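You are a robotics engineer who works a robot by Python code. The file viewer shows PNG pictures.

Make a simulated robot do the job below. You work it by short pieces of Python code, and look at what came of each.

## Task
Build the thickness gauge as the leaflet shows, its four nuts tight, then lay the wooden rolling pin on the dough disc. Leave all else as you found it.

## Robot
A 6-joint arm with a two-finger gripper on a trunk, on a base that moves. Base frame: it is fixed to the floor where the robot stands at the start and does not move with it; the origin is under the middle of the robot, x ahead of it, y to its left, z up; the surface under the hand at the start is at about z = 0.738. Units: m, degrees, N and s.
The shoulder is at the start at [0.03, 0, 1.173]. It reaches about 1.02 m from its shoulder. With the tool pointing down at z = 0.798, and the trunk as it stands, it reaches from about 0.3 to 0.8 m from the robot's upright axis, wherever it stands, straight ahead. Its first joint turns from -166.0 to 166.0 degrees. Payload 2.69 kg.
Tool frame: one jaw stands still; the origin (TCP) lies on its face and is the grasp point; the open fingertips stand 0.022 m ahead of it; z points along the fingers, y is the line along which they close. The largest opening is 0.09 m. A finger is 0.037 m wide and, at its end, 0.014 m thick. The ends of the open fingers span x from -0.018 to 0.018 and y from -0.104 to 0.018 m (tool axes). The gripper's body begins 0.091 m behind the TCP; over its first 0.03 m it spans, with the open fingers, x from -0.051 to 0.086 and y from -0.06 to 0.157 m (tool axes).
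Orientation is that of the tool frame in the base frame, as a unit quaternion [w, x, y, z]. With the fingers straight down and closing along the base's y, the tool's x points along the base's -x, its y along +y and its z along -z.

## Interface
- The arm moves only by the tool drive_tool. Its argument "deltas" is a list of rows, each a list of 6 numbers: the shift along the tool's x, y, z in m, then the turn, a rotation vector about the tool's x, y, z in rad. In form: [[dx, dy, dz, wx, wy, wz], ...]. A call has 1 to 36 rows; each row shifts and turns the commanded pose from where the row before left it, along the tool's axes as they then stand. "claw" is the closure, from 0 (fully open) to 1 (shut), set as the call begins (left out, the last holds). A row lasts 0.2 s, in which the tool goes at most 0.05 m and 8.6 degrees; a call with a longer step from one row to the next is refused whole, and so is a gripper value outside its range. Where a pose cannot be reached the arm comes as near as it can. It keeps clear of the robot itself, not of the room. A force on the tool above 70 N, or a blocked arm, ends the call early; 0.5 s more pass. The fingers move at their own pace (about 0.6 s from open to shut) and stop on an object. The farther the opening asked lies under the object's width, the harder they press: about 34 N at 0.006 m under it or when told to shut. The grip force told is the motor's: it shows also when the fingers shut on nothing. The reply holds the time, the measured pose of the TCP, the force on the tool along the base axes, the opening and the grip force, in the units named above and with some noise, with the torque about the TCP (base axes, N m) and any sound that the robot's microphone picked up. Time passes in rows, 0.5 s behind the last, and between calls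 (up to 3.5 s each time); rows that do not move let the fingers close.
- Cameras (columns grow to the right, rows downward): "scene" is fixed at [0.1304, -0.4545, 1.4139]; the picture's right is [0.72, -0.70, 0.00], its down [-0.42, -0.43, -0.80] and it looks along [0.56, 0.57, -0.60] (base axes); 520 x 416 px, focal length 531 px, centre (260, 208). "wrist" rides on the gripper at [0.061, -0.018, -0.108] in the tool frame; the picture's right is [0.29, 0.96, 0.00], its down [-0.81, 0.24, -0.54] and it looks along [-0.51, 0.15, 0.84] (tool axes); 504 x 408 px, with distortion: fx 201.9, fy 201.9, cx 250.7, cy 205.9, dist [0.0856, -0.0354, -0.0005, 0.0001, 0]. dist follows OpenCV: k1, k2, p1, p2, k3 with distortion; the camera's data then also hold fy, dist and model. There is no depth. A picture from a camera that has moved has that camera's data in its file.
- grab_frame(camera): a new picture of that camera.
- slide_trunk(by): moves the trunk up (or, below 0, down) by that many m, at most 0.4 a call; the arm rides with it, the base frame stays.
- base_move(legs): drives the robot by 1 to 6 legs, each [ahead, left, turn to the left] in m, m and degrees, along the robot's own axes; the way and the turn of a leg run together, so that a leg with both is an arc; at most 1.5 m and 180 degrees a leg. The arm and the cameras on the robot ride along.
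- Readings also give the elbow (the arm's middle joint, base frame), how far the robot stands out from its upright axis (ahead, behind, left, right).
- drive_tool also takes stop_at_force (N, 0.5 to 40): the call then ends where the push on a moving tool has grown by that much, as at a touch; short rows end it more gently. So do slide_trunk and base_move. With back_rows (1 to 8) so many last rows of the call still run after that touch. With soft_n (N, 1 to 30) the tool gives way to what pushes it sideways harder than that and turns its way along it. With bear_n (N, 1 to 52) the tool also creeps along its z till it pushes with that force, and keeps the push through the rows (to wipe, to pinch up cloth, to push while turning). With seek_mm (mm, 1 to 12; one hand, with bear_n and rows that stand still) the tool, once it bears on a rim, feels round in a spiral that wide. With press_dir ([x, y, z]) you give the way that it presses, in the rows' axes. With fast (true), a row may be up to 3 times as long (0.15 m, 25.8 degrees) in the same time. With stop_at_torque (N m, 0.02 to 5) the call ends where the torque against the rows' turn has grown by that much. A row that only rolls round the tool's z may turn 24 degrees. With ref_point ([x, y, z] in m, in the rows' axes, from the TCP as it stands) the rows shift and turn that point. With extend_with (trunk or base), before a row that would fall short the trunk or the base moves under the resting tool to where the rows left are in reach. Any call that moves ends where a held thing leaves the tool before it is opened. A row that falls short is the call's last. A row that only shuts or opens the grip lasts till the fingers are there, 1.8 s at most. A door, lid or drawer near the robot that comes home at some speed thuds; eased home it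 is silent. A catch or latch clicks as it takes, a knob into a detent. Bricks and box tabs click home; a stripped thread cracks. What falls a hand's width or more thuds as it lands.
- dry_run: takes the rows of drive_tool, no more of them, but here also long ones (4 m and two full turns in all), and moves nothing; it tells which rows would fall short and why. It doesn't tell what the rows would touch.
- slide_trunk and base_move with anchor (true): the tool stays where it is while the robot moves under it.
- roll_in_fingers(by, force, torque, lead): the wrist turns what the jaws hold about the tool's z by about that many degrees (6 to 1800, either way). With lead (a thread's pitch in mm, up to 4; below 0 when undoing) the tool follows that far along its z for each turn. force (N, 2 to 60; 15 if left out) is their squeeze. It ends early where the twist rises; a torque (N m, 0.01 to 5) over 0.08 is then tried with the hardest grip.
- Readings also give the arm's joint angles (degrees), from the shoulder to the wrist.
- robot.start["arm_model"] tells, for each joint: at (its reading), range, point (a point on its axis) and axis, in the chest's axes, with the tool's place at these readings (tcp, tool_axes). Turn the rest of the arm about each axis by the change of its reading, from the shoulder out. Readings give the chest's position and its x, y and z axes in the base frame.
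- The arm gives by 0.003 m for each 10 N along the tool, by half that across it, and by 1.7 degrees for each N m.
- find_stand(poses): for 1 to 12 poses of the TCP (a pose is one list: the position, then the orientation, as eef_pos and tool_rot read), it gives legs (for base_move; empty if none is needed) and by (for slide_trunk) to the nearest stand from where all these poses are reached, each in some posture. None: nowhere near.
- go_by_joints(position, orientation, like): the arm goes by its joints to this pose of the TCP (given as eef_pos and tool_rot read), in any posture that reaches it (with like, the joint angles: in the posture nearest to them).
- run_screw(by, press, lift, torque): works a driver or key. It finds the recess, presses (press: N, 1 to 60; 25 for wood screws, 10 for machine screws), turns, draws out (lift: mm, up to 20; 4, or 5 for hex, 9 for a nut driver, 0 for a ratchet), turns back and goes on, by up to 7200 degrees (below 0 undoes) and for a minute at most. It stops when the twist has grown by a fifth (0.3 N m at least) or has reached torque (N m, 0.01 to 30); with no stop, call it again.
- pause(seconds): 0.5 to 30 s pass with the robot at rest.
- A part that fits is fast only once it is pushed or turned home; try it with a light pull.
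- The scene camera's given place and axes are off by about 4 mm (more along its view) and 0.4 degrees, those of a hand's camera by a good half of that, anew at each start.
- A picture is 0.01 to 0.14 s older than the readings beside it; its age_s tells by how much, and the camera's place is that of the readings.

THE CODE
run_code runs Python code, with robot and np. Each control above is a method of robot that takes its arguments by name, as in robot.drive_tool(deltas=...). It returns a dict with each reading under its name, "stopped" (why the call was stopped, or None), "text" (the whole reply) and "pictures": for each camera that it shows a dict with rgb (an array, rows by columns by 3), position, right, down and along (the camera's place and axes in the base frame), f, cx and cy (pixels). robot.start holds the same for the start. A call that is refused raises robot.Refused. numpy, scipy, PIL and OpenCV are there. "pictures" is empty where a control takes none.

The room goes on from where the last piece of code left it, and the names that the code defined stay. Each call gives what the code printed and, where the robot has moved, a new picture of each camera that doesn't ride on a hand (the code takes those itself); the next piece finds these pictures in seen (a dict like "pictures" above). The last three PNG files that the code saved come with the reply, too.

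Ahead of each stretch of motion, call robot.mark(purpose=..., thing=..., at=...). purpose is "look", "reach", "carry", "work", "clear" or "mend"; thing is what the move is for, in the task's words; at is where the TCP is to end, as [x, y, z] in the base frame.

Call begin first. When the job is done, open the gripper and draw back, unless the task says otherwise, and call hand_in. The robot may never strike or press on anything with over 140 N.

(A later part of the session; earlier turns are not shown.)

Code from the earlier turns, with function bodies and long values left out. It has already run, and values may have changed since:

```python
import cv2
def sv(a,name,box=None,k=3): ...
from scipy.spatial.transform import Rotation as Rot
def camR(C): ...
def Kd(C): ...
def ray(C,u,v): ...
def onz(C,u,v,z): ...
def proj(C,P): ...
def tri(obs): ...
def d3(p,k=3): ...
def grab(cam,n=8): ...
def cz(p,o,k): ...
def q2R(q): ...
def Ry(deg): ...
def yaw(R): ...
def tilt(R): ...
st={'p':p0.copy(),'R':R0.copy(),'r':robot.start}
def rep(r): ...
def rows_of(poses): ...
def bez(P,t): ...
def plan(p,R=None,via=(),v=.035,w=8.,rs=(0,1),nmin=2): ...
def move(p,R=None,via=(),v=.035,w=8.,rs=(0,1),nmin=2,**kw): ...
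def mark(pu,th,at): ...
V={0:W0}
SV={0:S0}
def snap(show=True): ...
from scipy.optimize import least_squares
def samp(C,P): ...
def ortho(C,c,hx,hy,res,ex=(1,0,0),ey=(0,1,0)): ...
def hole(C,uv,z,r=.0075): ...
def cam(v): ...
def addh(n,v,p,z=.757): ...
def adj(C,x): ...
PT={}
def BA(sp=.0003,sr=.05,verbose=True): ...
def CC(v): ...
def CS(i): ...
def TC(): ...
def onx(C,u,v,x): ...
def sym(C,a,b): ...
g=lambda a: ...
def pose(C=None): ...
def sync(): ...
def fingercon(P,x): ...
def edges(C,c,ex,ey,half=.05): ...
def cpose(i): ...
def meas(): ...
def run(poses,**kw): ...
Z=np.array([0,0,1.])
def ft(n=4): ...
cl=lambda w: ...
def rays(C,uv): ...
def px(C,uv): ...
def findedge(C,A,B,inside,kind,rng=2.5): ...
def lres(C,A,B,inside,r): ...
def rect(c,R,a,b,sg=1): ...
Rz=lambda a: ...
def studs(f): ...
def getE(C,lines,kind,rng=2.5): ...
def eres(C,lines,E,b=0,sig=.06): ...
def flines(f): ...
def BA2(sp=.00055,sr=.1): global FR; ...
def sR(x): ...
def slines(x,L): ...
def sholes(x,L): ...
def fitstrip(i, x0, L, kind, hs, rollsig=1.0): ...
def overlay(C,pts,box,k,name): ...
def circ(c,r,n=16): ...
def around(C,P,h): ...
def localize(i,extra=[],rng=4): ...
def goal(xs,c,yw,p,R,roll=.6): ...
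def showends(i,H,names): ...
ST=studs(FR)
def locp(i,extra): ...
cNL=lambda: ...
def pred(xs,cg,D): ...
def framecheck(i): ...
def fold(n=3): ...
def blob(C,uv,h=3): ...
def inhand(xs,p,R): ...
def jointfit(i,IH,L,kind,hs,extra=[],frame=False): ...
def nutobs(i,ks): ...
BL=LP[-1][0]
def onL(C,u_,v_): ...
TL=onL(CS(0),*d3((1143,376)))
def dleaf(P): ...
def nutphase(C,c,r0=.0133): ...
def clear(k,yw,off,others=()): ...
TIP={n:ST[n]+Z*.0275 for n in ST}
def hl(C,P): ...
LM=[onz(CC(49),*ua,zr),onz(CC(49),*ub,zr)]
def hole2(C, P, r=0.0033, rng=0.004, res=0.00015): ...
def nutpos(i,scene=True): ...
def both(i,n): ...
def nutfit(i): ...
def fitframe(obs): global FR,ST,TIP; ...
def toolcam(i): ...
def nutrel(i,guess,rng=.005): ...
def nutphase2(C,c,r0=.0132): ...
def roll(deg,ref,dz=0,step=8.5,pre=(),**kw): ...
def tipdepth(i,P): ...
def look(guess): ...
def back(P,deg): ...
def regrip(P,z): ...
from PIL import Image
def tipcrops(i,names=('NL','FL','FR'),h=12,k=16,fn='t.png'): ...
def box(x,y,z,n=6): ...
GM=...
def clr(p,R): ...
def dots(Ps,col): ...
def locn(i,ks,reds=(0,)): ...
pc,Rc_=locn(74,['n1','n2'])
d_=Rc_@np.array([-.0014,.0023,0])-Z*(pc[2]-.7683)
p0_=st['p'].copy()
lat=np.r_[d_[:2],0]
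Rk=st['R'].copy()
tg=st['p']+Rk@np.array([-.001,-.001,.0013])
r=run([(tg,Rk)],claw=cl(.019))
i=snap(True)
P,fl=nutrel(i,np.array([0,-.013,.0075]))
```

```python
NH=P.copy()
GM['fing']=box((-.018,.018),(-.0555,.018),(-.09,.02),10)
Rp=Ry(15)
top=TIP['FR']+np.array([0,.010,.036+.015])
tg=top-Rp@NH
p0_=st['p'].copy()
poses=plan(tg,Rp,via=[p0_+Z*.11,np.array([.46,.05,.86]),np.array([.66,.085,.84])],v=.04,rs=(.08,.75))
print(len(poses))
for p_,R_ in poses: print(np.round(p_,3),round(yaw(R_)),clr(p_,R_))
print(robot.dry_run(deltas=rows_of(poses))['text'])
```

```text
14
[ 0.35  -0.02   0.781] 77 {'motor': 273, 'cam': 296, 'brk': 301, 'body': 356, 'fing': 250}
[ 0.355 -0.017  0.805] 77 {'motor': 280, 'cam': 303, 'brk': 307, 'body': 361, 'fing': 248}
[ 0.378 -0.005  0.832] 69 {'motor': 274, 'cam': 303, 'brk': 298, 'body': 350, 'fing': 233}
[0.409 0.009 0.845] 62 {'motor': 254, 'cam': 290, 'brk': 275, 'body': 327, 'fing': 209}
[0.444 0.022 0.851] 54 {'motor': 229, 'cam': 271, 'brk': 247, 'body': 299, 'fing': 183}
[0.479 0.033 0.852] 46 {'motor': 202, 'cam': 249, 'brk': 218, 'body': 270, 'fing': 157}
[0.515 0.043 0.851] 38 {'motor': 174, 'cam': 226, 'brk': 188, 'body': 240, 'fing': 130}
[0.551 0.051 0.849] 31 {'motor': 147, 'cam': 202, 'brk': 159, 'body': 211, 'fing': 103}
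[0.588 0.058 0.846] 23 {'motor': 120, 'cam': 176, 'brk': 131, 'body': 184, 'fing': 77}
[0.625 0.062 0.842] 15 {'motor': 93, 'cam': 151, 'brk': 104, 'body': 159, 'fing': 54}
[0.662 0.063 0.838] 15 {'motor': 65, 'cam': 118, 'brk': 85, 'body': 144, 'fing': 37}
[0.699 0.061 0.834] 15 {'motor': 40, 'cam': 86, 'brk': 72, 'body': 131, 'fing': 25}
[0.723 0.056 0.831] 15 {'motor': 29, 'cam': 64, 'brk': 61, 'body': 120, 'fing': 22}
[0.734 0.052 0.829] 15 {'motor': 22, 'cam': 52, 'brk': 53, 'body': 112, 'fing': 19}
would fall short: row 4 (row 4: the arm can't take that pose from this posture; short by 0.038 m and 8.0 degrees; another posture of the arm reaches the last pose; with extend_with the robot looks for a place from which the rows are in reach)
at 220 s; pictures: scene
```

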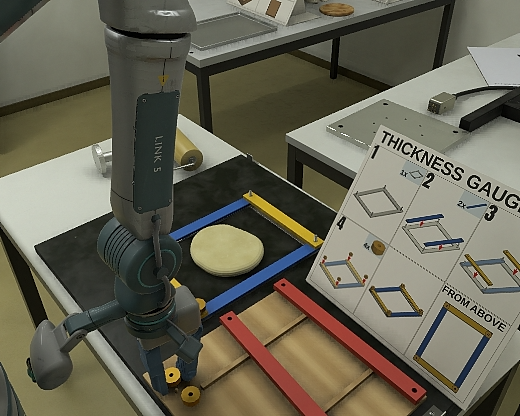

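```python
print(r['joint angles'])
for via,v_ in (([p0_+Z*.06,np.array([.42,.0,.82]),np.array([.64,.10,.84])],.04),
            ([p0_+Z*.06,np.array([.42,.0,.82]),np.array([.64,.10,.84])],.03),
            ([p0_+Z*.08,np.array([.46,.05,.84]),np.array([.66,.085,.84])],.04),
            ([p0_+Z*.08,np.array([.46,.05,.84]),np.array([.66,.085,.84])],.03),
            ([p0_+Z*.11,np.array([.46,.05,.86]),np.array([.66,.085,.84])],.03)):
    poses=plan(tg,Rp,via=via,v=v_,rs=(.08,.75))
    print(len(poses),robot.dry_run(deltas=rows_of(poses))['text'][:160]); print(np.round([p_ for p_,_ in poses[:8]],3).tolist())
```

```text
[4.5, 53.4, 0.0, 137.6, -2.1, -11.3, -80.3]
14 would fall short: row 4 (row 4: the arm can't take that pose from this posture; short by 0.036 m and 8.0 degrees; another posture of the arm reaches the last po
[[0.35, -0.02, 0.78], [0.363, -0.016, 0.799], [0.393, -0.005, 0.813], [0.426, 0.006, 0.819], [0.459, 0.018, 0.823], [0.493, 0.028, 0.826], [0.527, 0.038, 0.828], [0.561, 0.047, 0.83]]
17 every row is in reach
[[0.35, -0.02, 0.778], [0.358, -0.018, 0.795], [0.381, -0.01, 0.809], [0.406, -0.001, 0.816], [0.433, 0.009, 0.82], [0.459, 0.018, 0.823], [0.486, 0.026, 0.826], [0.513, 0.035, 0.827]]
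14 would fall short: row 4 (row 4: the arm can't take that pose from this posture; short by 0.036 m and 8.0 degrees; another posture of the arm reaches the last po
[[0.35, -0.02, 0.781], [0.36, -0.014, 0.802], [0.387, -0.001, 0.82], [0.419, 0.012, 0.829], [0.453, 0.025, 0.834], [0.487, 0.035, 0.837], [0.522, 0.045, 0.838], [0.557, 0.052, 0.838]]
17 every row is in reach
[[0.35, -0.02, 0.778], [0.356, -0.017, 0.796], [0.375, -0.007, 0.814], [0.399, 0.004, 0.825], [0.426, 0.015, 0.831], [0.453, 0.025, 0.834], [0.48, 0.033, 0.836], [0.508, 0.041, 0.838]]
17 every row is in reach
[[0.349, -0.02, 0.779], [0.353, -0.018, 0.798], [0.367, -0.011, 0.823], [0.39, 0.0, 0.838], [0.416, 0.011, 0.847], [0.444, 0.022, 0.851], [0.472, 0.031, 0.852], [0.501, 0.039, 0.852]]
at 220 s; pictures: scene
```

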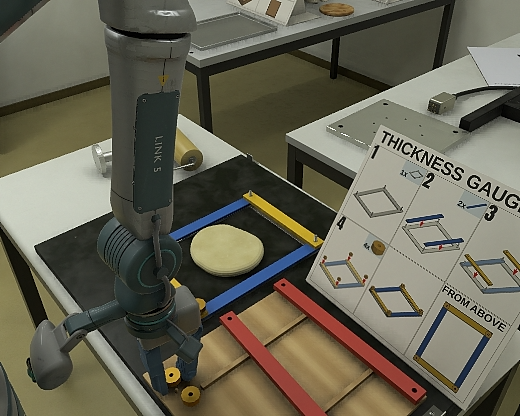

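```python
poses=plan(tg,Rp,via=[p0_+Z*.08,np.array([.46,.05,.84]),np.array([.66,.085,.84])],v=.03,rs=(.08,.75))
mark('carry','nut',tg)
r=run(poses); print(r['joint angles'])
i=snap(True); P,fl=nutrel(i,NH)
sv(SV[i]['rgb'],'s.png',(250,80,400,280),6)
```

```text
t 223.9 p [0.7333 0.0549 0.8289] yaw 15.63 tilt [ 0.65 -0.49] F [-0.2, 0.2, 0.0] T [0.02, 0.03, -0.01] w 0.024 31.8 stop: None
   > joints allow a turn about the tool's z of: [180.0, -160.0]
  cmd [0.7344 0.0523 0.8292] meas-cmd [-1.17  2.37 -0.59  0.43 -0.45  0.68]
[-4.3, 68.1, 0.0, 63.2, 0.7, 48.0, -11.8]
view 77 cam in tool [ 0.0609 -0.0182 -0.1072]
  nut in tool [ -0.92 -12.07   7.84] hole off [0. 0.] flat off -5.0 cost 77
at 224 s; pictures: scene, w.png, s.png
```

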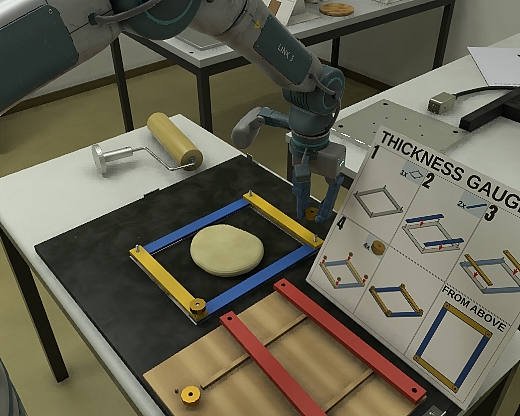

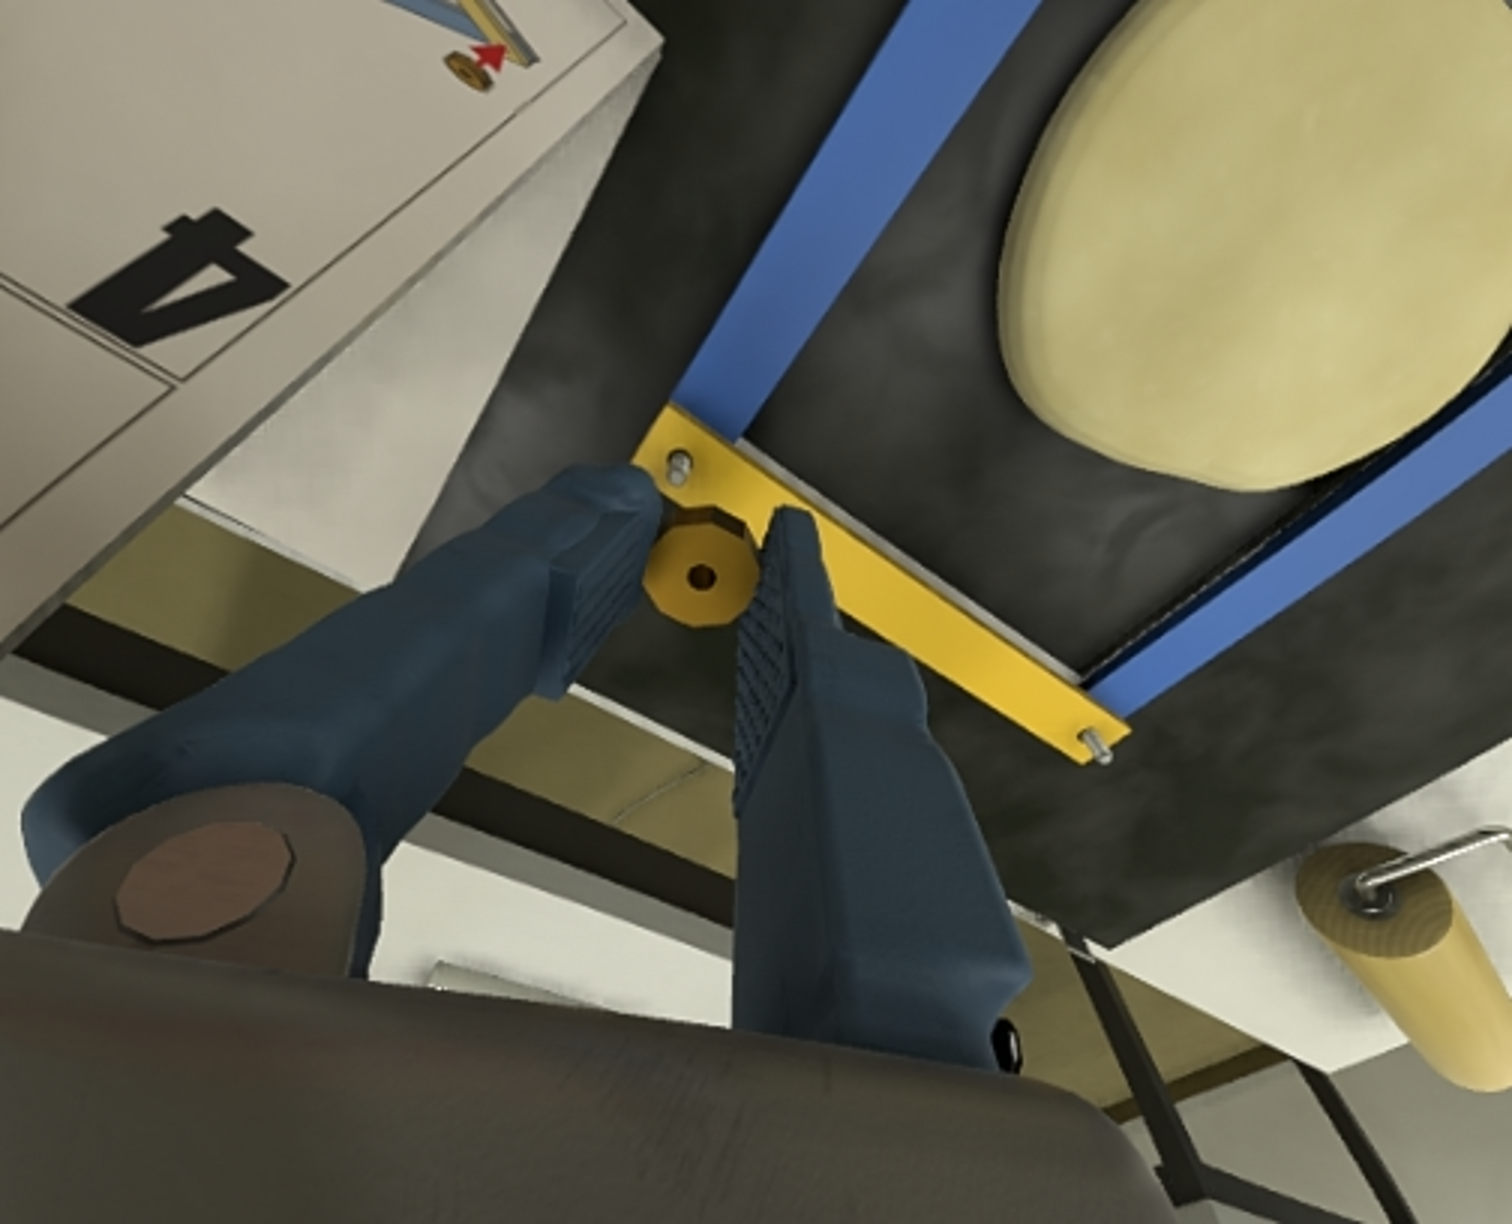

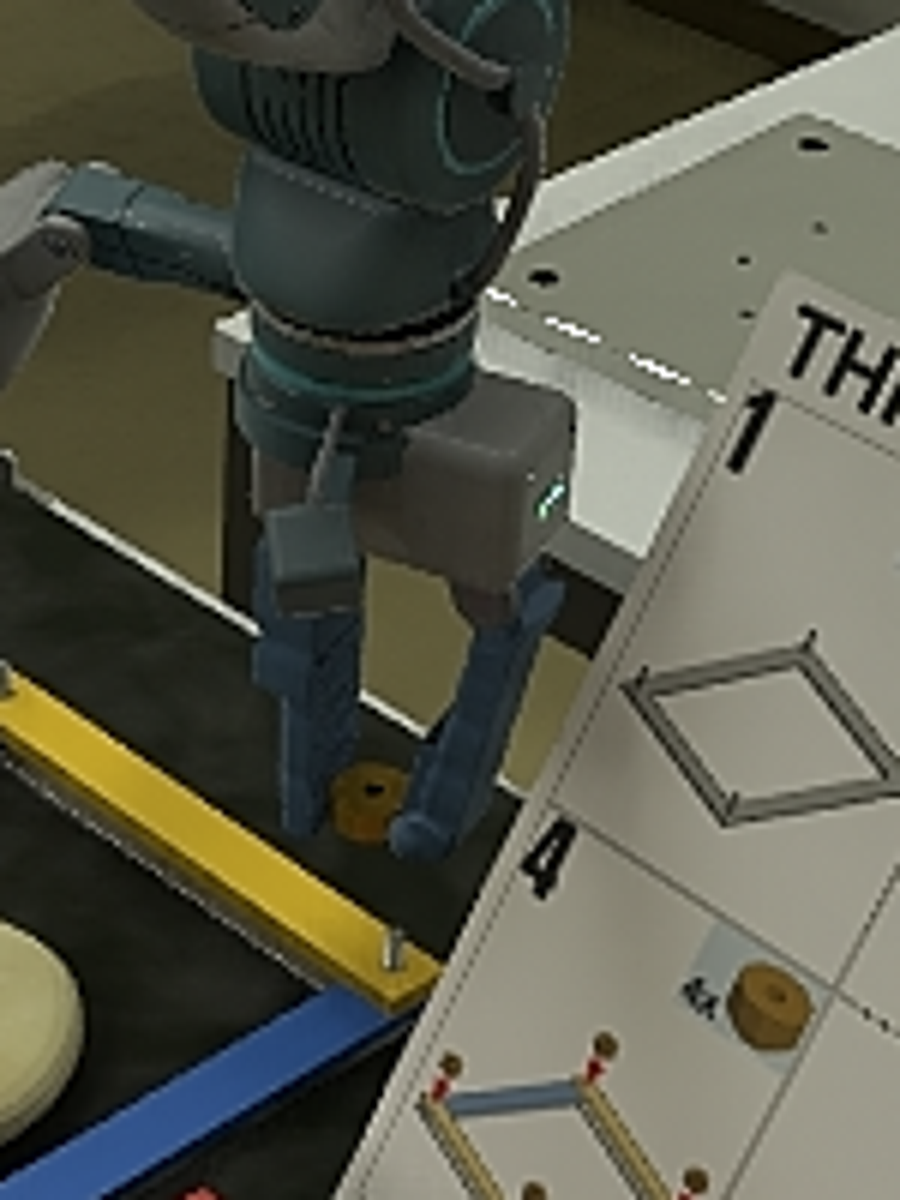

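```python
def wcrops(i,Ps,h=12,k=16,fn='t.png',cams=None):
    ims=[];org=[]
    for C,img,q in Ps:
        uv=np.array(proj(C,q)).ravel()[:2]
        o=(int(round(uv[0]))-h,int(round(uv[1]))-h); org.append(o)
        a=np.clip(img[o[1]:o[1]+2*h,o[0]:o[0]+2*h],0,255).astype(np.uint8)
        im=np.array(Image.fromarray(a).resize((2*h*k,2*h*k),Image.BICUBIC))
        cv2.circle(im,tuple(map(int,((uv-np.array(o)+.5)*k))),3,(255,0,0),-1); ims.append(im)
    Image.fromarray(np.hstack(ims)).save(fn); return org
NH=(NH+P)/2
locp(77,[(TIP['FR'],d3((677,473)),.4),(TIP['FL'],d3((1103,757)),.6),(BL,d3((663,40)),2)])
pc,Rc_=cpose(77); nt=pc+Rc_@NH; print(pc,yaw(Rc_),tilt(Rc_),'nut top',nt,nt-TIP['FR'])
print(wcrops(77,[(CC(77),V[77]['rgb'],TIP['FR']),(CC(77),V[77]['rgb'],TIP['FL']),(CS(77),SV[77]['rgb'],nt),(CS(77),SV[77]['rgb'],TIP['FR'])]))
im=np.array(Image.fromarray(np.clip(V[77]['rgb'],0,255).astype(np.uint8)).resize((1512,1224),Image.BICUBIC))
for t in np.linspace(0,.5,26):
    q=BL+(TL-BL)*t; uv=np.array(proj(CC(77),q)).ravel()[:2]; cv2.circle(im,tuple(map(int,(uv+.5)*3)),3,(255,0,0),-1)
Image.fromarray(im[:800,:900]).save('w.png')
```

```text
loc cost 2.6 [-0.6  0.2 -0.9]
[0.7333 0.054  0.8295] 15.746563624950088 [ 0.4253 -0.4699] nut top [0.7374 0.0427 0.8217] [-0.0008  0.0119  0.0511]
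[(213, 145), (356, 240), (300, 199), (304, 223)]
at 224 s; pictures: t.png, w.png
```

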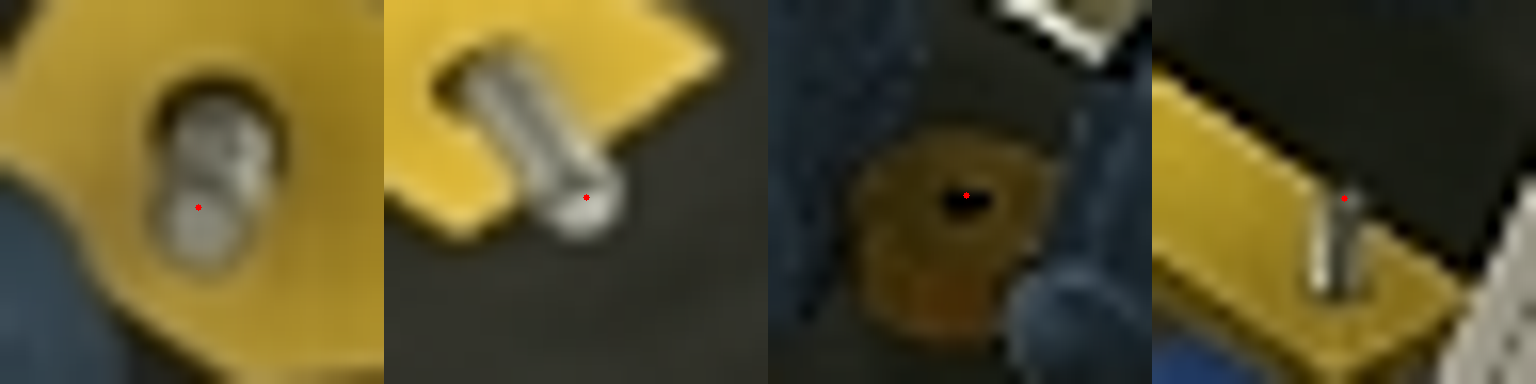

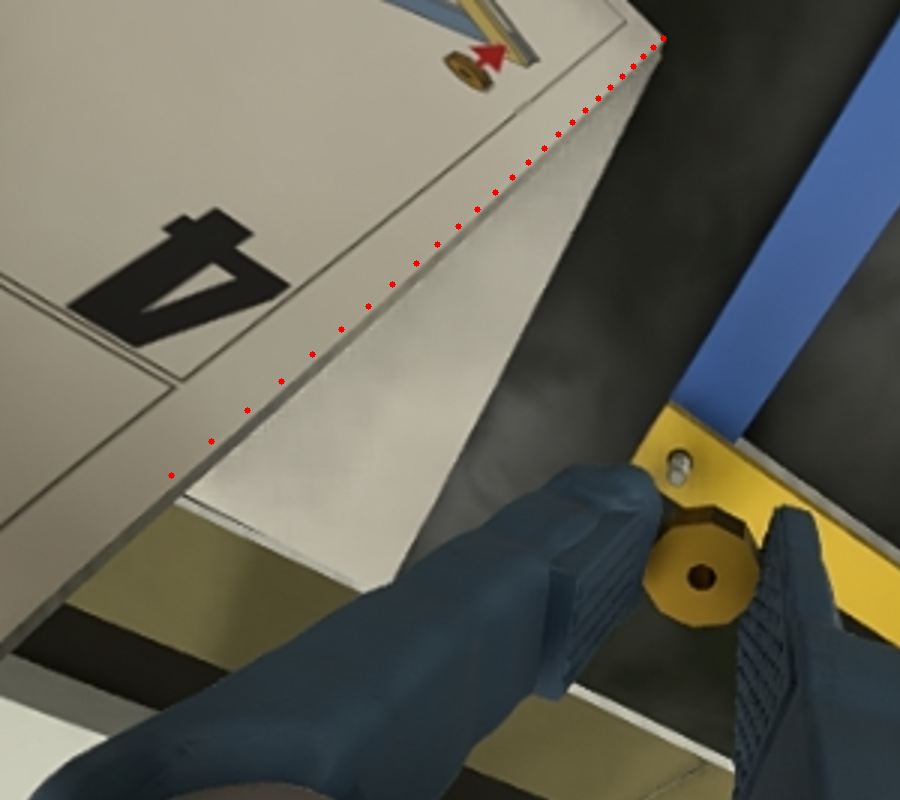

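```python
locp(77,[(TIP['FR'],cz((203,220),(213,145),16),.3),(TIP['FL'],cz((582-384,203),(356,240),16),.5),
   (np.r_[TIP['FR'][:2],.757],cz((221,142),(213,145),16),.6)])
pc,Rc_=cpose(77); nt=pc+Rc_@NH; print(pc,'nut top',nt,nt-TIP['FR'])
qs=onz(CS(77),*cz((966-768,201),(300,199),16),nt[2]); print('scene',qs-nt)
def plane(C,uvs):
    a=np.array([ray(C,*uv) for uv in uvs]); print(a.shape)
    if a.ndim==3: o=a[0,0]; a=a[:,1]
    else: o=np.array(C['position'])
    n=np.linalg.svd(a/np.linalg.norm(a,axis=1)[:,None])[2][-1]; return n,n@o
n1_,d1_=plane(CS(72),[d3((917,838)),d3((1141,375)),cz((520,800),(250,80),6)])
n2_,d2_=plane(CC(77),[d3((663,40)),d3((190,472)),d3((0,645))])
for z_ in (.7425,.8,.85,.87,.9,.92,1.0):
    q=np.linalg.solve(np.array([n1_,n2_,Z]),[d1_,d2_,z_]); print(q, BL+(TL-BL)*(z_-BL[2])/(TL[2]-BL[2]), np.linalg.norm((q-TIP['FR'])[:2]))
print([onz(CC(77),*d3(p_),.7415) for p_ in ((660,55),(520,340),(392,590))])
```

```text
loc cost 1.9 [-0.6 -0.3 -1. ]
[0.7328 0.0537 0.8292] nut top [0.7369 0.0423 0.8215] [-0.0013  0.0115  0.0509]
scene [-0.0001 -0.0003  0.    ]
(3, 3)
(3, 3)
[ 0.656  -0.0174  0.7425] [ 0.6582 -0.0182  0.7425] 0.09529824968229864
[ 0.6892 -0.0205  0.8   ] [ 0.6911 -0.0215  0.8   ] 0.07095905873437947
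[ 0.7181 -0.0233  0.85  ] [ 0.7197 -0.0244  0.85  ] 0.057666174450427425
[ 0.7297 -0.0243  0.87  ] [ 0.7311 -0.0255  0.87  ] 0.055791013198165366
[ 0.747 -0.026  0.9  ] [ 0.7483 -0.0272  0.9   ] 0.05743114100588412
[ 0.7586 -0.0271  0.92  ] [ 0.7597 -0.0284  0.92  ] 0.061308114341035856
[ 0.8048 -0.0314  1.    ] [ 0.8055 -0.033   1.    ] 0.09106304621995029
[array([ 0.6606, -0.0179,  0.7415]), array([ 0.7375, -0.0249,  0.7415]), array([ 0.8449, -0.0342,  0.7415])]
at 224 s; pictures: none, as the robot has not moved
```

```python
BL=np.array([.6565,-.0174,.7425]); TL=np.array([.805,-.0315,1.0]); eU=(TL-BL)/np.linalg.norm(TL-BL)
for j in range(56,72):
    p_,R_=pose(CC(j)); print(j,np.round(p_,4),round(yaw(R_)))
def ontoolx(C,uv,p_,R_,x):
    d=np.array(ray(C,*uv)); o=np.array(C['position']); d=R_.T@d; o=R_.T@(o-p_); return o+d*(x-o[0])/d[0]
for x in (-.018,-.01,0): print('knuckle',ontoolx(CS(77),cz((566,590),(250,80),6),pc,Rc_,x))
for x in (-.021,-.017): print('motor',ontoolx(CS(77),cz((575,420),(250,80),6),pc,Rc_,x))
js=[j for j in range(56,72) if abs(yaw(pose(CC(j))[1])+132)<6][:1]+[j for j in range(56,72) if abs(yaw(pose(CC(j))[1])-120)<6][:1]
Image.fromarray(np.hstack([np.array(Image.fromarray(np.clip(SV[j]['rgb'][170:340,120:270],0,255).astype(np.uint8)).resize((750,850),Image.BICUBIC)) for j in js])).save('s.png'); print(js)
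```

```text
56 [0.4396 0.0337 0.7851] 119
57 [0.454  0.0414 0.783 ] -133
58 [0.4352 0.0361 0.7853] 120
59 [0.4381 0.0363 0.7855] 119
60 [0.4539 0.0413 0.7857] -133
61 [0.4337 0.0337 0.7875] 119
62 [0.4381 0.0373 0.7847] 119
63 [0.4558 0.0427 0.7838] -133
64 [0.436  0.0339 0.7844] 119
65 [0.4363 0.037  0.7856] 119
66 [0.4538 0.039  0.7858] -133
67 [0.4337 0.0347 0.7858] 119
68 [0.4367 0.0353 0.7856] 119
69 [0.436  0.05   0.7858] 33
70 [0.4392 0.0534 0.7854] 10
71 [0.4411 0.0555 0.7848] -5
knuckle [-0.018  -0.0606 -0.0718]
knuckle [-0.01   -0.0635 -0.0775]
knuckle [-0.     -0.0672 -0.0846]
motor [-0.021  -0.0569 -0.126 ]
motor [-0.017  -0.0583 -0.1285]
[57, 56]
at 224 s; pictures: s.png
```

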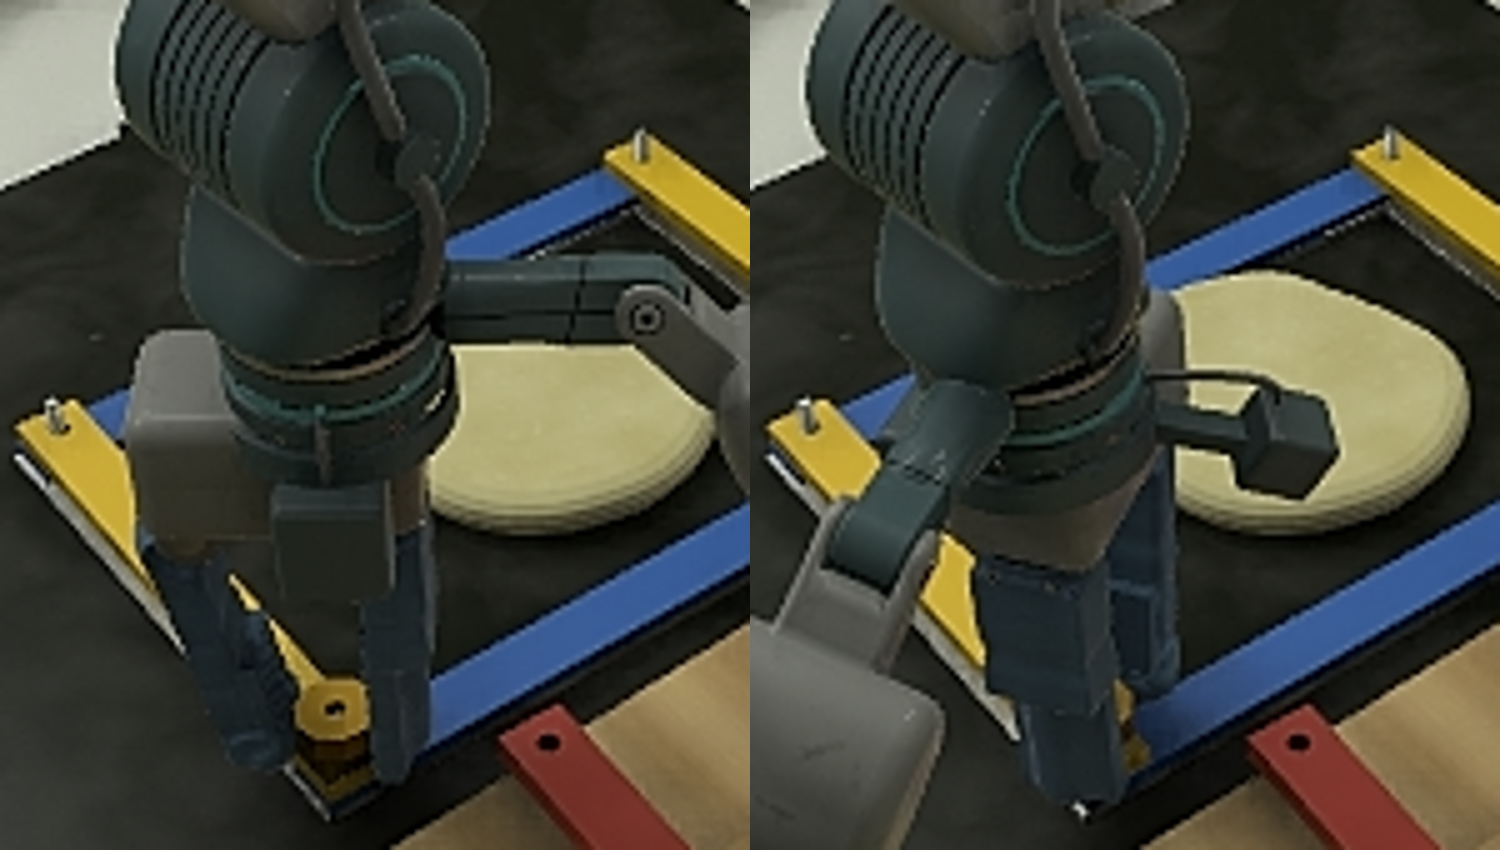

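```python
GM={'motor':box((-.021,.021),(-.060,0),(-.135,-.088),12),
    'cam':box((.05,.086),(-.04,.003),(-.14,-.095),10),
    'brk':box((-.051,0),(-.018,.018),(-.135,-.091),10),
    'body':box((-.045,.045),(0.09,.157),(-.16,-.091)),
    'fing':np.vstack([box((-.018,.018),(-.0555,.018),(-.09,.02),12),box((-.012,.012),(-.064,-.05),(-.088,-.068),6)])}
for yw in range(-110,56,5):
    R=Ry(yw); p=np.r_[ST['FR'][:2],.7802]+R[:,1]*.0128
    print(yw,clr(p,R))
```

```text
-110 {'motor': 32, 'cam': 100, 'brk': 1, 'body': 40, 'fing': 35}
-105 {'motor': 33, 'cam': 102, 'brk': 1, 'body': 45, 'fing': 37}
-100 {'motor': 34, 'cam': 104, 'brk': 2, 'body': 49, 'fing': 37}
-95 {'motor': 35, 'cam': 106, 'brk': 5, 'body': 54, 'fing': 37}
-90 {'motor': 34, 'cam': 105, 'brk': 4, 'body': 59, 'fing': 34}
-85 {'motor': 33, 'cam': 104, 'brk': 5, 'body': 65, 'fing': 30}
-80 {'motor': 31, 'cam': 103, 'brk': 5, 'body': 72, 'fing': 27}
-75 {'motor': 29, 'cam': 100, 'brk': 6, 'body': 78, 'fing': 24}
-70 {'motor': 27, 'cam': 98, 'brk': 7, 'body': 85, 'fing': 21}
-65 {'motor': 24, 'cam': 95, 'brk': 9, 'body': 91, 'fing': 19}
-60 {'motor': 21, 'cam': 92, 'brk': 11, 'body': 98, 'fing': 16}
-55 {'motor': 18, 'cam': 89, 'brk': 14, 'body': 105, 'fing': 14}
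-50 {'motor': 14, 'cam': 86, 'brk': 17, 'body': 111, 'fing': 13}
-45 {'motor': 10, 'cam': 82, 'brk': 20, 'body': 118, 'fing': 11}
-40 {'motor': 7, 'cam': 79, 'brk': 25, 'body': 124, 'fing': 7}
-35 {'motor': 4, 'cam': 75, 'brk': 29, 'body': 130, 'fing': 5}
-30 {'motor': 4, 'cam': 71, 'brk': 33, 'body': 135, 'fing': 4}
-25 {'motor': 4, 'cam': 68, 'brk': 37, 'body': 141, 'fing': 3}
-20 {'motor': 5, 'cam': 64, 'brk': 41, 'body': 146, 'fing': 3}
-15 {'motor': 6, 'cam': 60, 'brk': 45, 'body': 151, 'fing': 4}
-10 {'motor': 7, 'cam': 56, 'brk': 48, 'body': 155, 'fing': 4}
-5 {'motor': 8, 'cam': 52, 'brk': 51, 'body': 159, 'fing': 4}
0 {'motor': 8, 'cam': 47, 'brk': 51, 'body': 158, 'fing': 4}
5 {'motor': 7, 'cam': 43, 'brk': 51, 'body': 156, 'fing': 3}
10 {'motor': 6, 'cam': 39, 'brk': 51, 'body': 154, 'fing': 3}
15 {'motor': 4, 'cam': 35, 'brk': 51, 'body': 151, 'fing': 6}
20 {'motor': 4, 'cam': 31, 'brk': 51, 'body': 148, 'fing': 9}
25 {'motor': 4, 'cam': 26, 'brk': 51, 'body': 144, 'fing': 10}
30 {'motor': 5, 'cam': 22, 'brk': 51, 'body': 140, 'fing': 13}
35 {'motor': 6, 'cam': 18, 'brk': 52, 'body': 135, 'fing': 16}
40 {'motor': 8, 'cam': 14, 'brk': 52, 'body': 131, 'fing': 19}
45 {'motor': 9, 'cam': 10, 'brk': 52, 'body': 126, 'fing': 22}
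50 {'motor': 12, 'cam': 5, 'brk': 53, 'body': 121, 'fing': 26}
55 {'motor': 14, 'cam': 1, 'brk': 53, 'body': 116, 'fing': 29}
at 224 s; pictures: none, as the robot has not moved
```

```python
def gonut(i,top,yw=None,**kw):
    pc,Rc_=cpose(i); Re=Rc_@st['R'].T; e=pc-st['p']
    Rd=Ry(yw) if yw is not None else Rc_
    pd=top-Rd@NH
    return pd-e,Re.T@Rd
tg,Rt=gonut(77,TIP['FR']+np.array([0,0.0003,.020]),39)
mark('carry','nut',tg)
poses=plan(tg,Rt,v=.008,w=6)
for p_,R_ in poses: print(np.round(p_,4),round(yaw(R_)),clr(p_,R_))
r=run(poses,stop_at_force=3)
i=snap(True); P,fl=nutrel(i,NH)
sv(SV[i]['rgb'],'s.png',(270,140,380,260),9)
```

```text
[0.7342 0.0514 0.8271] 17 {'motor': 21, 'cam': 59, 'brk': 63, 'body': 168, 'fing': 13}
[0.7338 0.0495 0.823 ] 20 {'motor': 18, 'cam': 54, 'brk': 61, 'body': 164, 'fing': 11}
[0.7332 0.0468 0.8168] 24 {'motor': 13, 'cam': 46, 'brk': 58, 'body': 158, 'fing': 10}
[0.7327 0.044  0.8106] 29 {'motor': 8, 'cam': 38, 'brk': 55, 'body': 151, 'fing': 9}
[0.7321 0.0413 0.8044] 34 {'motor': 6, 'cam': 30, 'brk': 53, 'body': 144, 'fing': 12}
[0.7317 0.0395 0.8003] 37 {'motor': 6, 'cam': 25, 'brk': 51, 'body': 139, 'fing': 12}
[0.7316 0.0386 0.7983] 38 {'motor': 6, 'cam': 23, 'brk': 51, 'body': 136, 'fing': 12}
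t 225.9 p [0.7306 0.0407 0.7972] yaw 38.65 tilt [-0.04  0.11] F [-1.0, 0.2, -0.6] T [0.02, -0.01, -0.01] w 0.024 32.1 stop: None
   > joints allow a turn about the tool's z of: [200.0, -130.0]
  cmd [0.7316 0.0386 0.7983] meas-cmd [-0.54  1.26 -0.76  0.32 -0.44  0.16]
view 78 cam in tool [ 0.0614 -0.0195 -0.1082]
  nut in tool [ -0.91 -12.05   7.8 ] hole off [0. 0.] flat off -4.7 cost 76
at 226 s; pictures: scene, w.png, s.png
```

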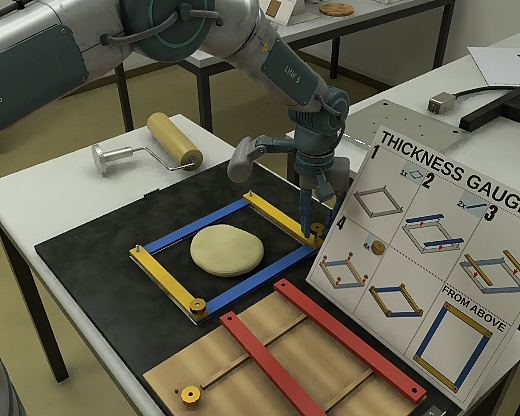

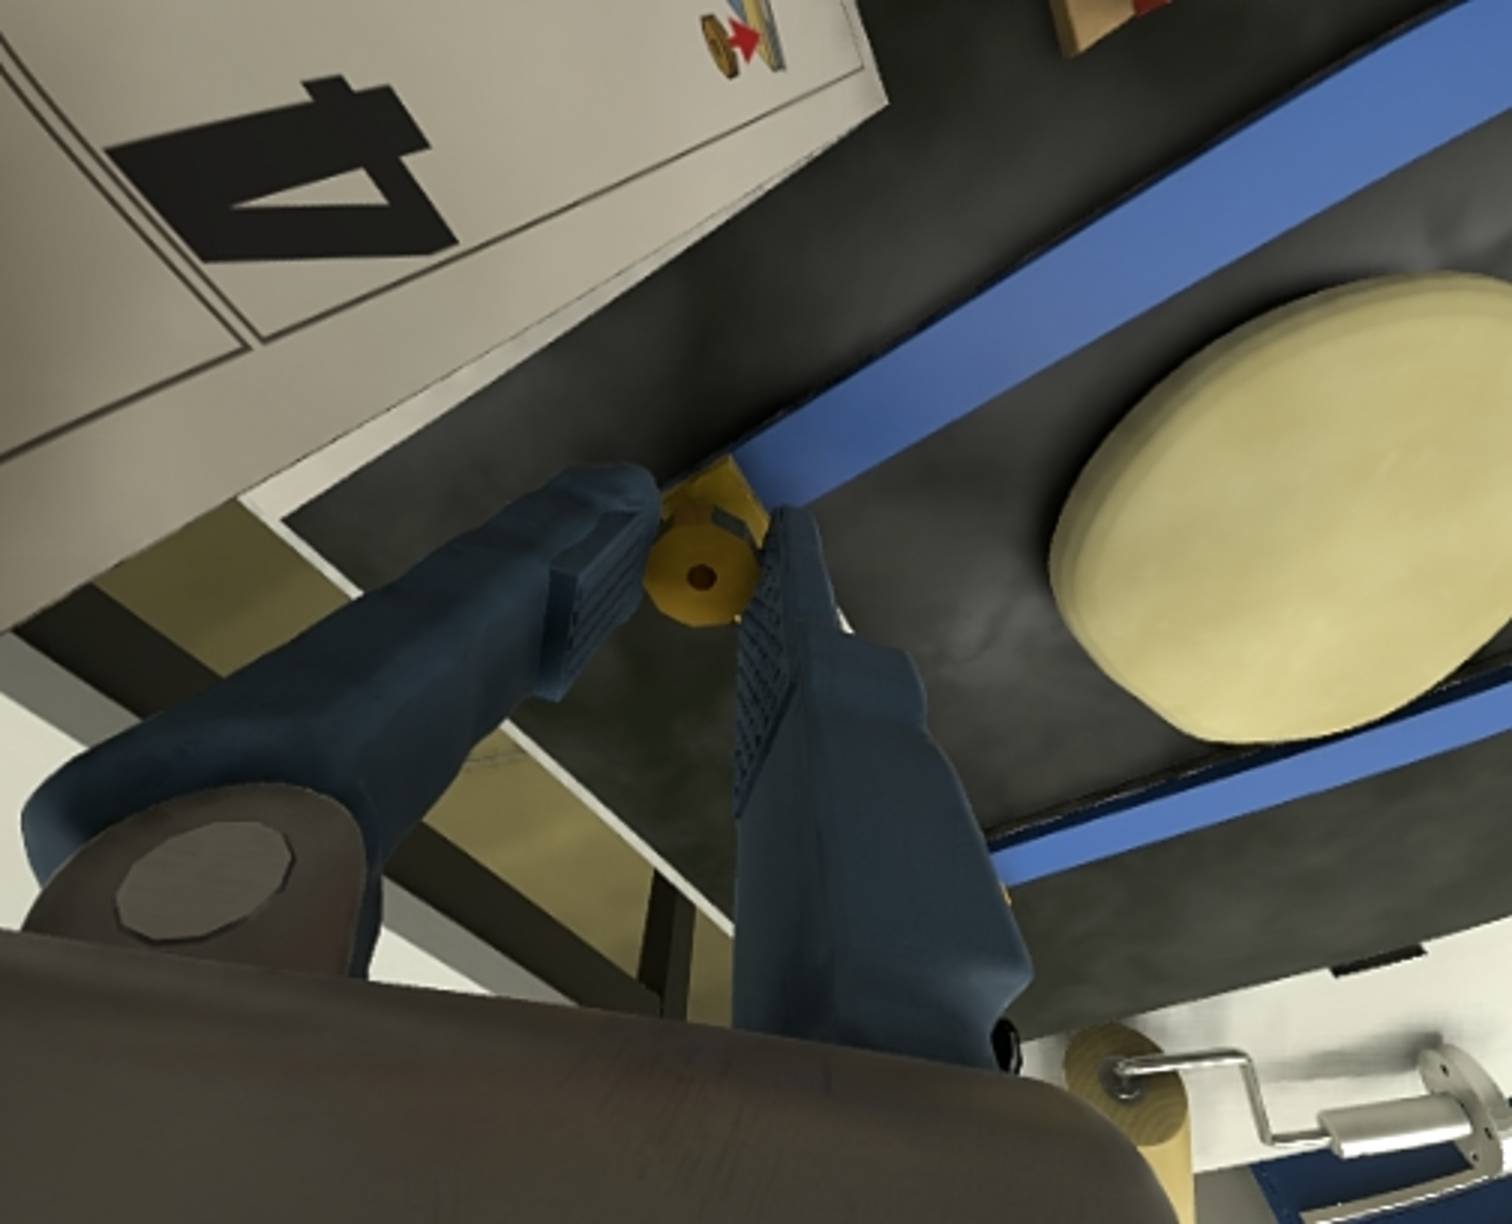

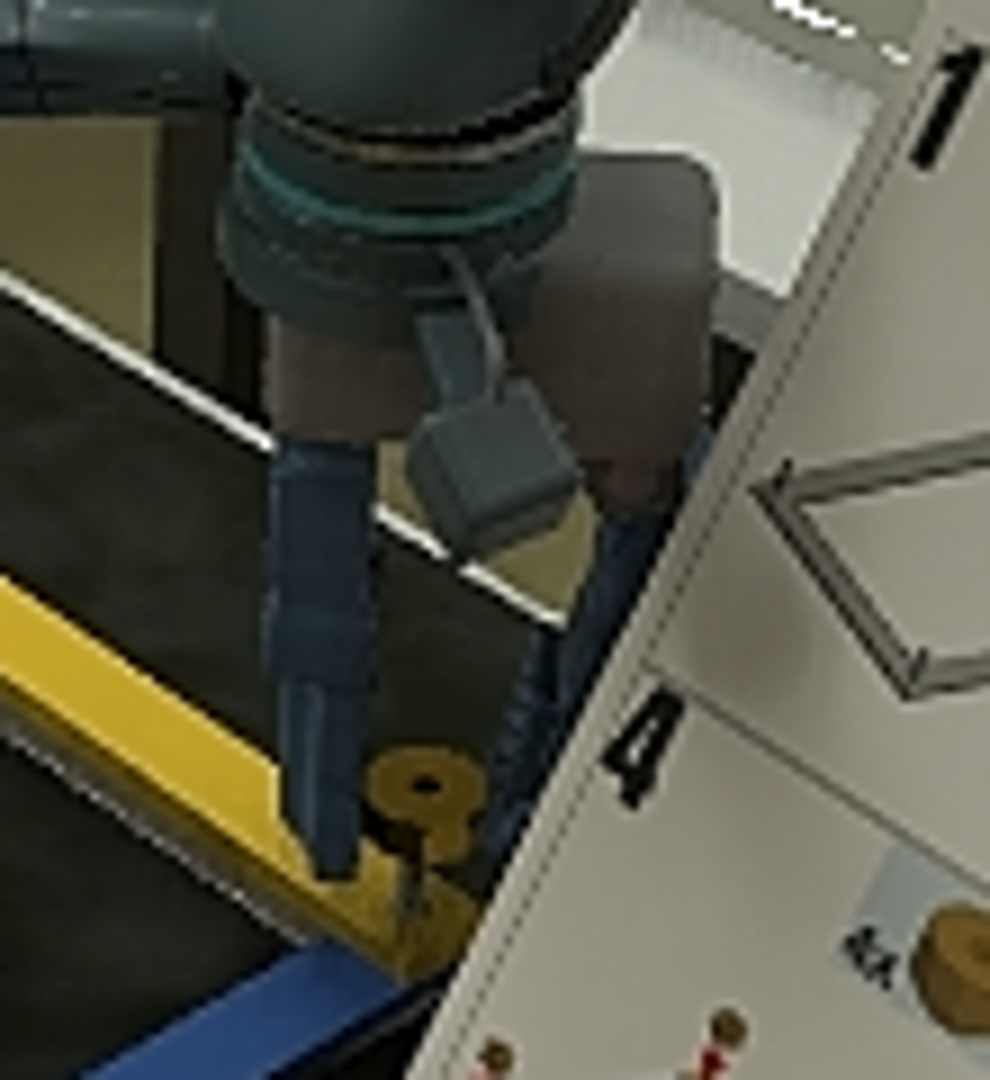

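```python
yc=onz(CC(77),*d3((670,404)),.757); blc=onz(CC(77),*d3((663,40)),.7435)
k4=tri([(CC(77),*d3((184,380))),(CS(78),*cz((650,662),(270,140),9))]); print(k4)
k4=np.array(k4[0] if isinstance(k4,tuple) else k4)
locp(78,[(yc,d3((729,457)),.4),(blc,d3((887,102)),.5),(k4,d3((262,339)),1.5)])
pc,Rc_=cpose(78); nt=pc+Rc_@NH; print(pc,tilt(Rc_),'nut top',nt,nt-TIP['FR'])
qs=onz(CS(78),*cz((427,784),(270,140),9),nt[2]); print('scene',qs-TIP['FR'], hole2(CS(78),qs)-TIP['FR'])
print(wcrops(78,[(CC(77),V[77]['rgb'],yc),(CC(78),V[78]['rgb'],yc),(CS(78),SV[78]['rgb'],TIP['FR']+Z*(nt[2]-TIP['FR'][2])),(CS(78),SV[78]['rgb'],TIP['FR'])]))
```

```text
(array([ 0.7259, -0.0318,  0.8623]), [array([-1.7,  1.4]), array([-0.3,  0.3])])
loc cost 7.8 [-0.7  0.3 -2.2]
[0.7311 0.0387 0.7996] [-0.0665 -0.0434] nut top [0.7392 0.0298 0.7919] [ 0.001  -0.001   0.0213]
scene [-0.0002 -0.0022  0.0213] [-0.0006 -0.0022  0.0213]
[(211, 122), (231, 141), (304, 214), (304, 223)]
at 226 s; pictures: t.png
```

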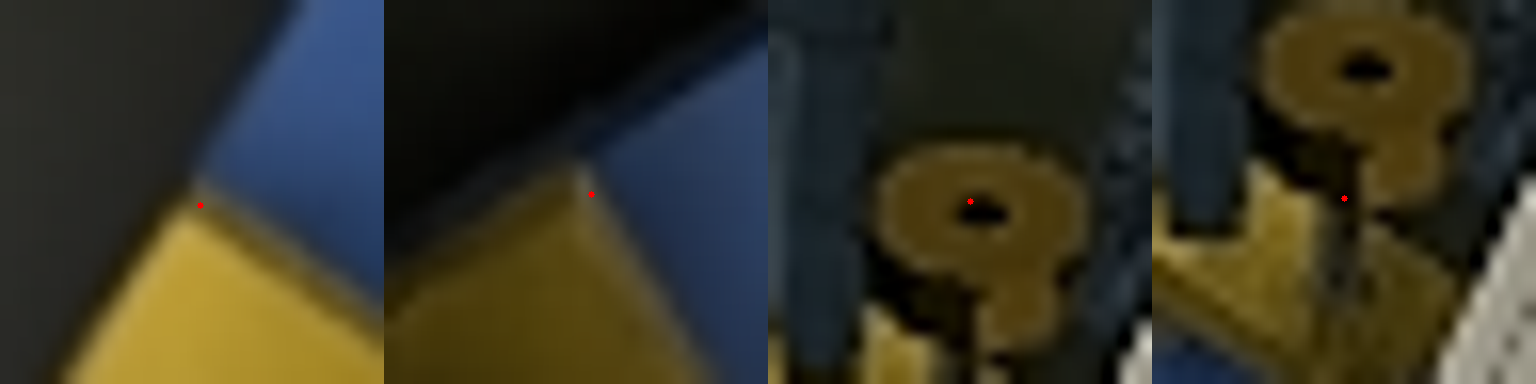

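```python
def joint(i,wobs,suv,ssig=.25):
    locp(i,wobs); p1,R1_=cpose(i); C0=CC(i); 
    pm=pose(adj(V[i],np.zeros(6)))[0] if False else None
    def mk(x):
        dR=Rot.from_rotvec(x[3:]).as_matrix(); return p1+x[:3],dR@R1_,dR
    def f(x):
        p,R,dR=mk(x); res=[]
        for Pw,uv,sg in wobs:
            q=p1+dR.T@(Pw-p); res+=list((np.array(proj(C0,q)).ravel()[:2]-np.array(uv))/sg)
        if suv is not None: res+=list((np.array(proj(CS(i),p+R@NH)).ravel()[:2]-np.array(suv))/ssig)
        return np.r_[res,x[:3]/.002,x[3:]/np.radians(.2)]
    s_=least_squares(f,np.zeros(6),x_scale=1e-3); p,R,_=mk(s_.x); print('joint',np.round(s_.fun,1)); return p,R
yc=onz(CC(77),*cz((192,180),(211,122),16),.749); yt=onz(CC(77),*cz((186,208),(211,122),16),.757)
suv=np.array(cz((981-768,211),(304,214),16))
pc,Rc_=joint(78,[(yc,cz((194,160),(231,141),16),.4),(yt,cz((188,203),(231,141),16),.8),(blc,d3((887,102)),.6)],suv)
print(pc,pc+Rc_@NH-TIP['FR'], 'meas',meas())
```

```text
loc cost 2.4 [-0.9 -0.6 -0.8]
joint [-1.  -0.2  0.7  0.2  0.1 -0.1  0.8  0.1 -0.  -0.   0.2 -0.2 -0.2  0.1]
  cmd [0.7316 0.0386 0.7983] meas-cmd [-0.54  1.26 -0.76  0.32 -0.44  0.16]
[0.7312 0.0384 0.7982] [ 0.0011 -0.0014  0.0199] meas (array([0.731 , 0.0398, 0.7975]), array([[-0.783 , -0.622 ,  0.0001],
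       [-0.622 ,  0.783 , -0.0018],
       [ 0.0011, -0.0014, -1.    ]]))
at 226 s; pictures: none, as the robot has not moved
```

```python
lat=np.array([-.001,.0013,0]); p0_=st['p'].copy(); Rk=st['R'].copy()
zs=[.001,.003,.005,.007,.009,.011,.013,.0145,.0156]
mark('carry','nut',p0_+lat-Z*zs[-1])
r=run([(p0_+lat-Z*z_,Rk) for z_ in zs],stop_at_force=3)
i,P=look(NH); sv(V[i]['rgb'],'w.png',(170,130,300,240),8)
sv(SV[i]['rgb'],'s.png',(290,200,350,260),12)
```

```text
t 227.9 p [0.7319 0.0411 0.7863] yaw 38.64 tilt [0. 0.] F [3.7, 1.7, -1.8] T [0.06, -0.04, 0.03] w 0.024 32.2 stop: stopped in row 7: the force on the tool changed by as much as was asked; the commanded pose now lies on the row's line, as far along as the tool got
   > joints allow a turn about the tool's z of: [200.0, -130.0]
   > stopped in row 7: the force on the tool changed by as much as was asked; the commanded pose now lies on the row's line, as far along as the tool got
  cmd [0.7306 0.0399 0.7827] meas-cmd [ 0.75  0.98  4.29  0.34 -0.41  0.33]
  cmd now [0.7306 0.0399 0.787 ]
view 79 cam in tool [ 0.0619 -0.0176 -0.109 ]
  nut in tool [ -0.85 -12.06   7.74] hole off [0. 0.] flat off -4.6 cost 53
  top z 0.7792  tip depth 0.0
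at 228 s; pictures: scene, w.png, s.png
```

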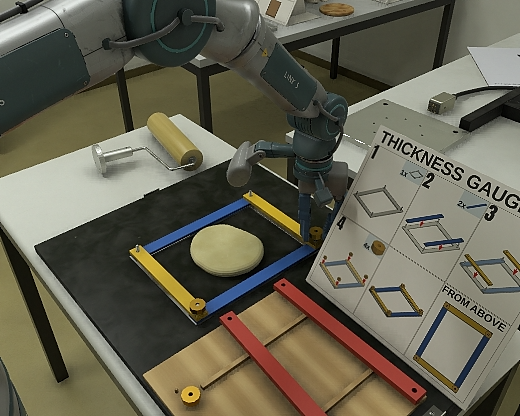

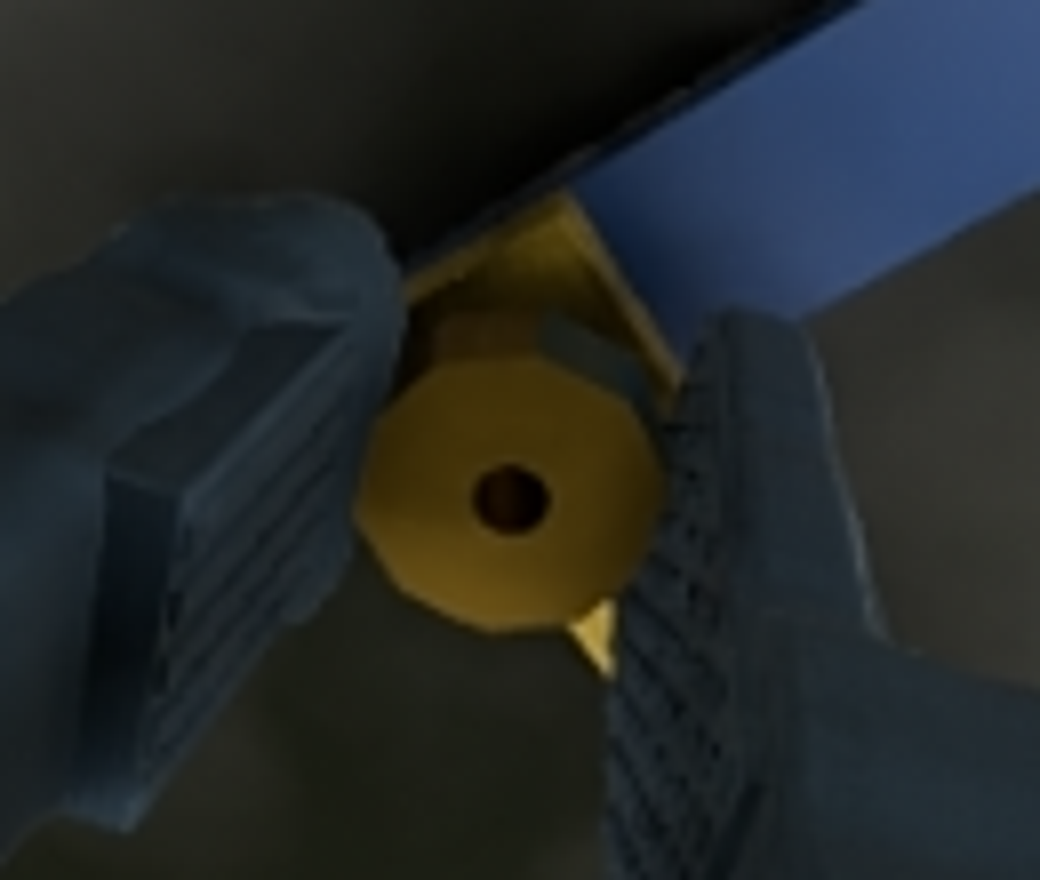

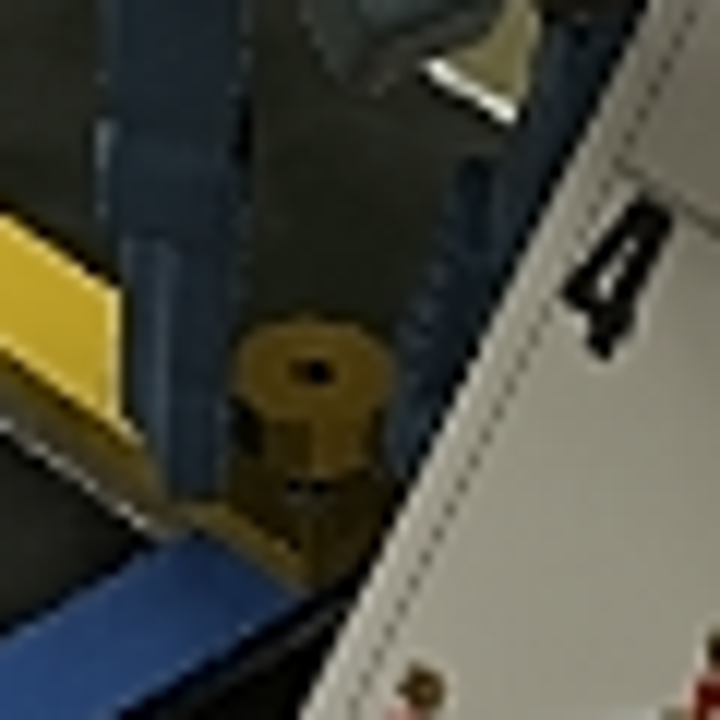

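```python
lat=np.array([.0008,.0004,0]); p0_=st['p'].copy(); Rk=st['R'].copy()
zs=[.0005,.0017,.0029,.004,.0047]
mark('carry','nut',p0_+lat-Z*zs[-1])
r=run([(p0_+lat-Z*z_,Rk) for z_ in zs],stop_at_force=7)
i,P=look(NH); sv(V[i]['rgb'],'w.png',(170,130,300,240),8)
sv(SV[i]['rgb'],'s.png',(290,200,350,260),12)
```

```text
t 229.4 p [0.7315 0.0406 0.7846] yaw 38.65 tilt [-0.04  0.11] F [0.1, -0.5, -1.2] T [0.01, 0.02, 0.0] w 0.024 32.4 stop: None
   > joints allow a turn about the tool's z of: [200.0, -130.0]
  cmd [0.7314 0.0403 0.7823] meas-cmd [ 0.91  0.39  1.82  0.44 -0.48  0.21]
view 80 cam in tool [ 0.0599 -0.0187 -0.1064]
  nut in tool [ -0.86 -12.06   7.75] hole off [0. 0.] flat off -4.8 cost 58
  top z 0.7745  tip depth 0.0
at 229 s; pictures: scene, w.png, s.png
```

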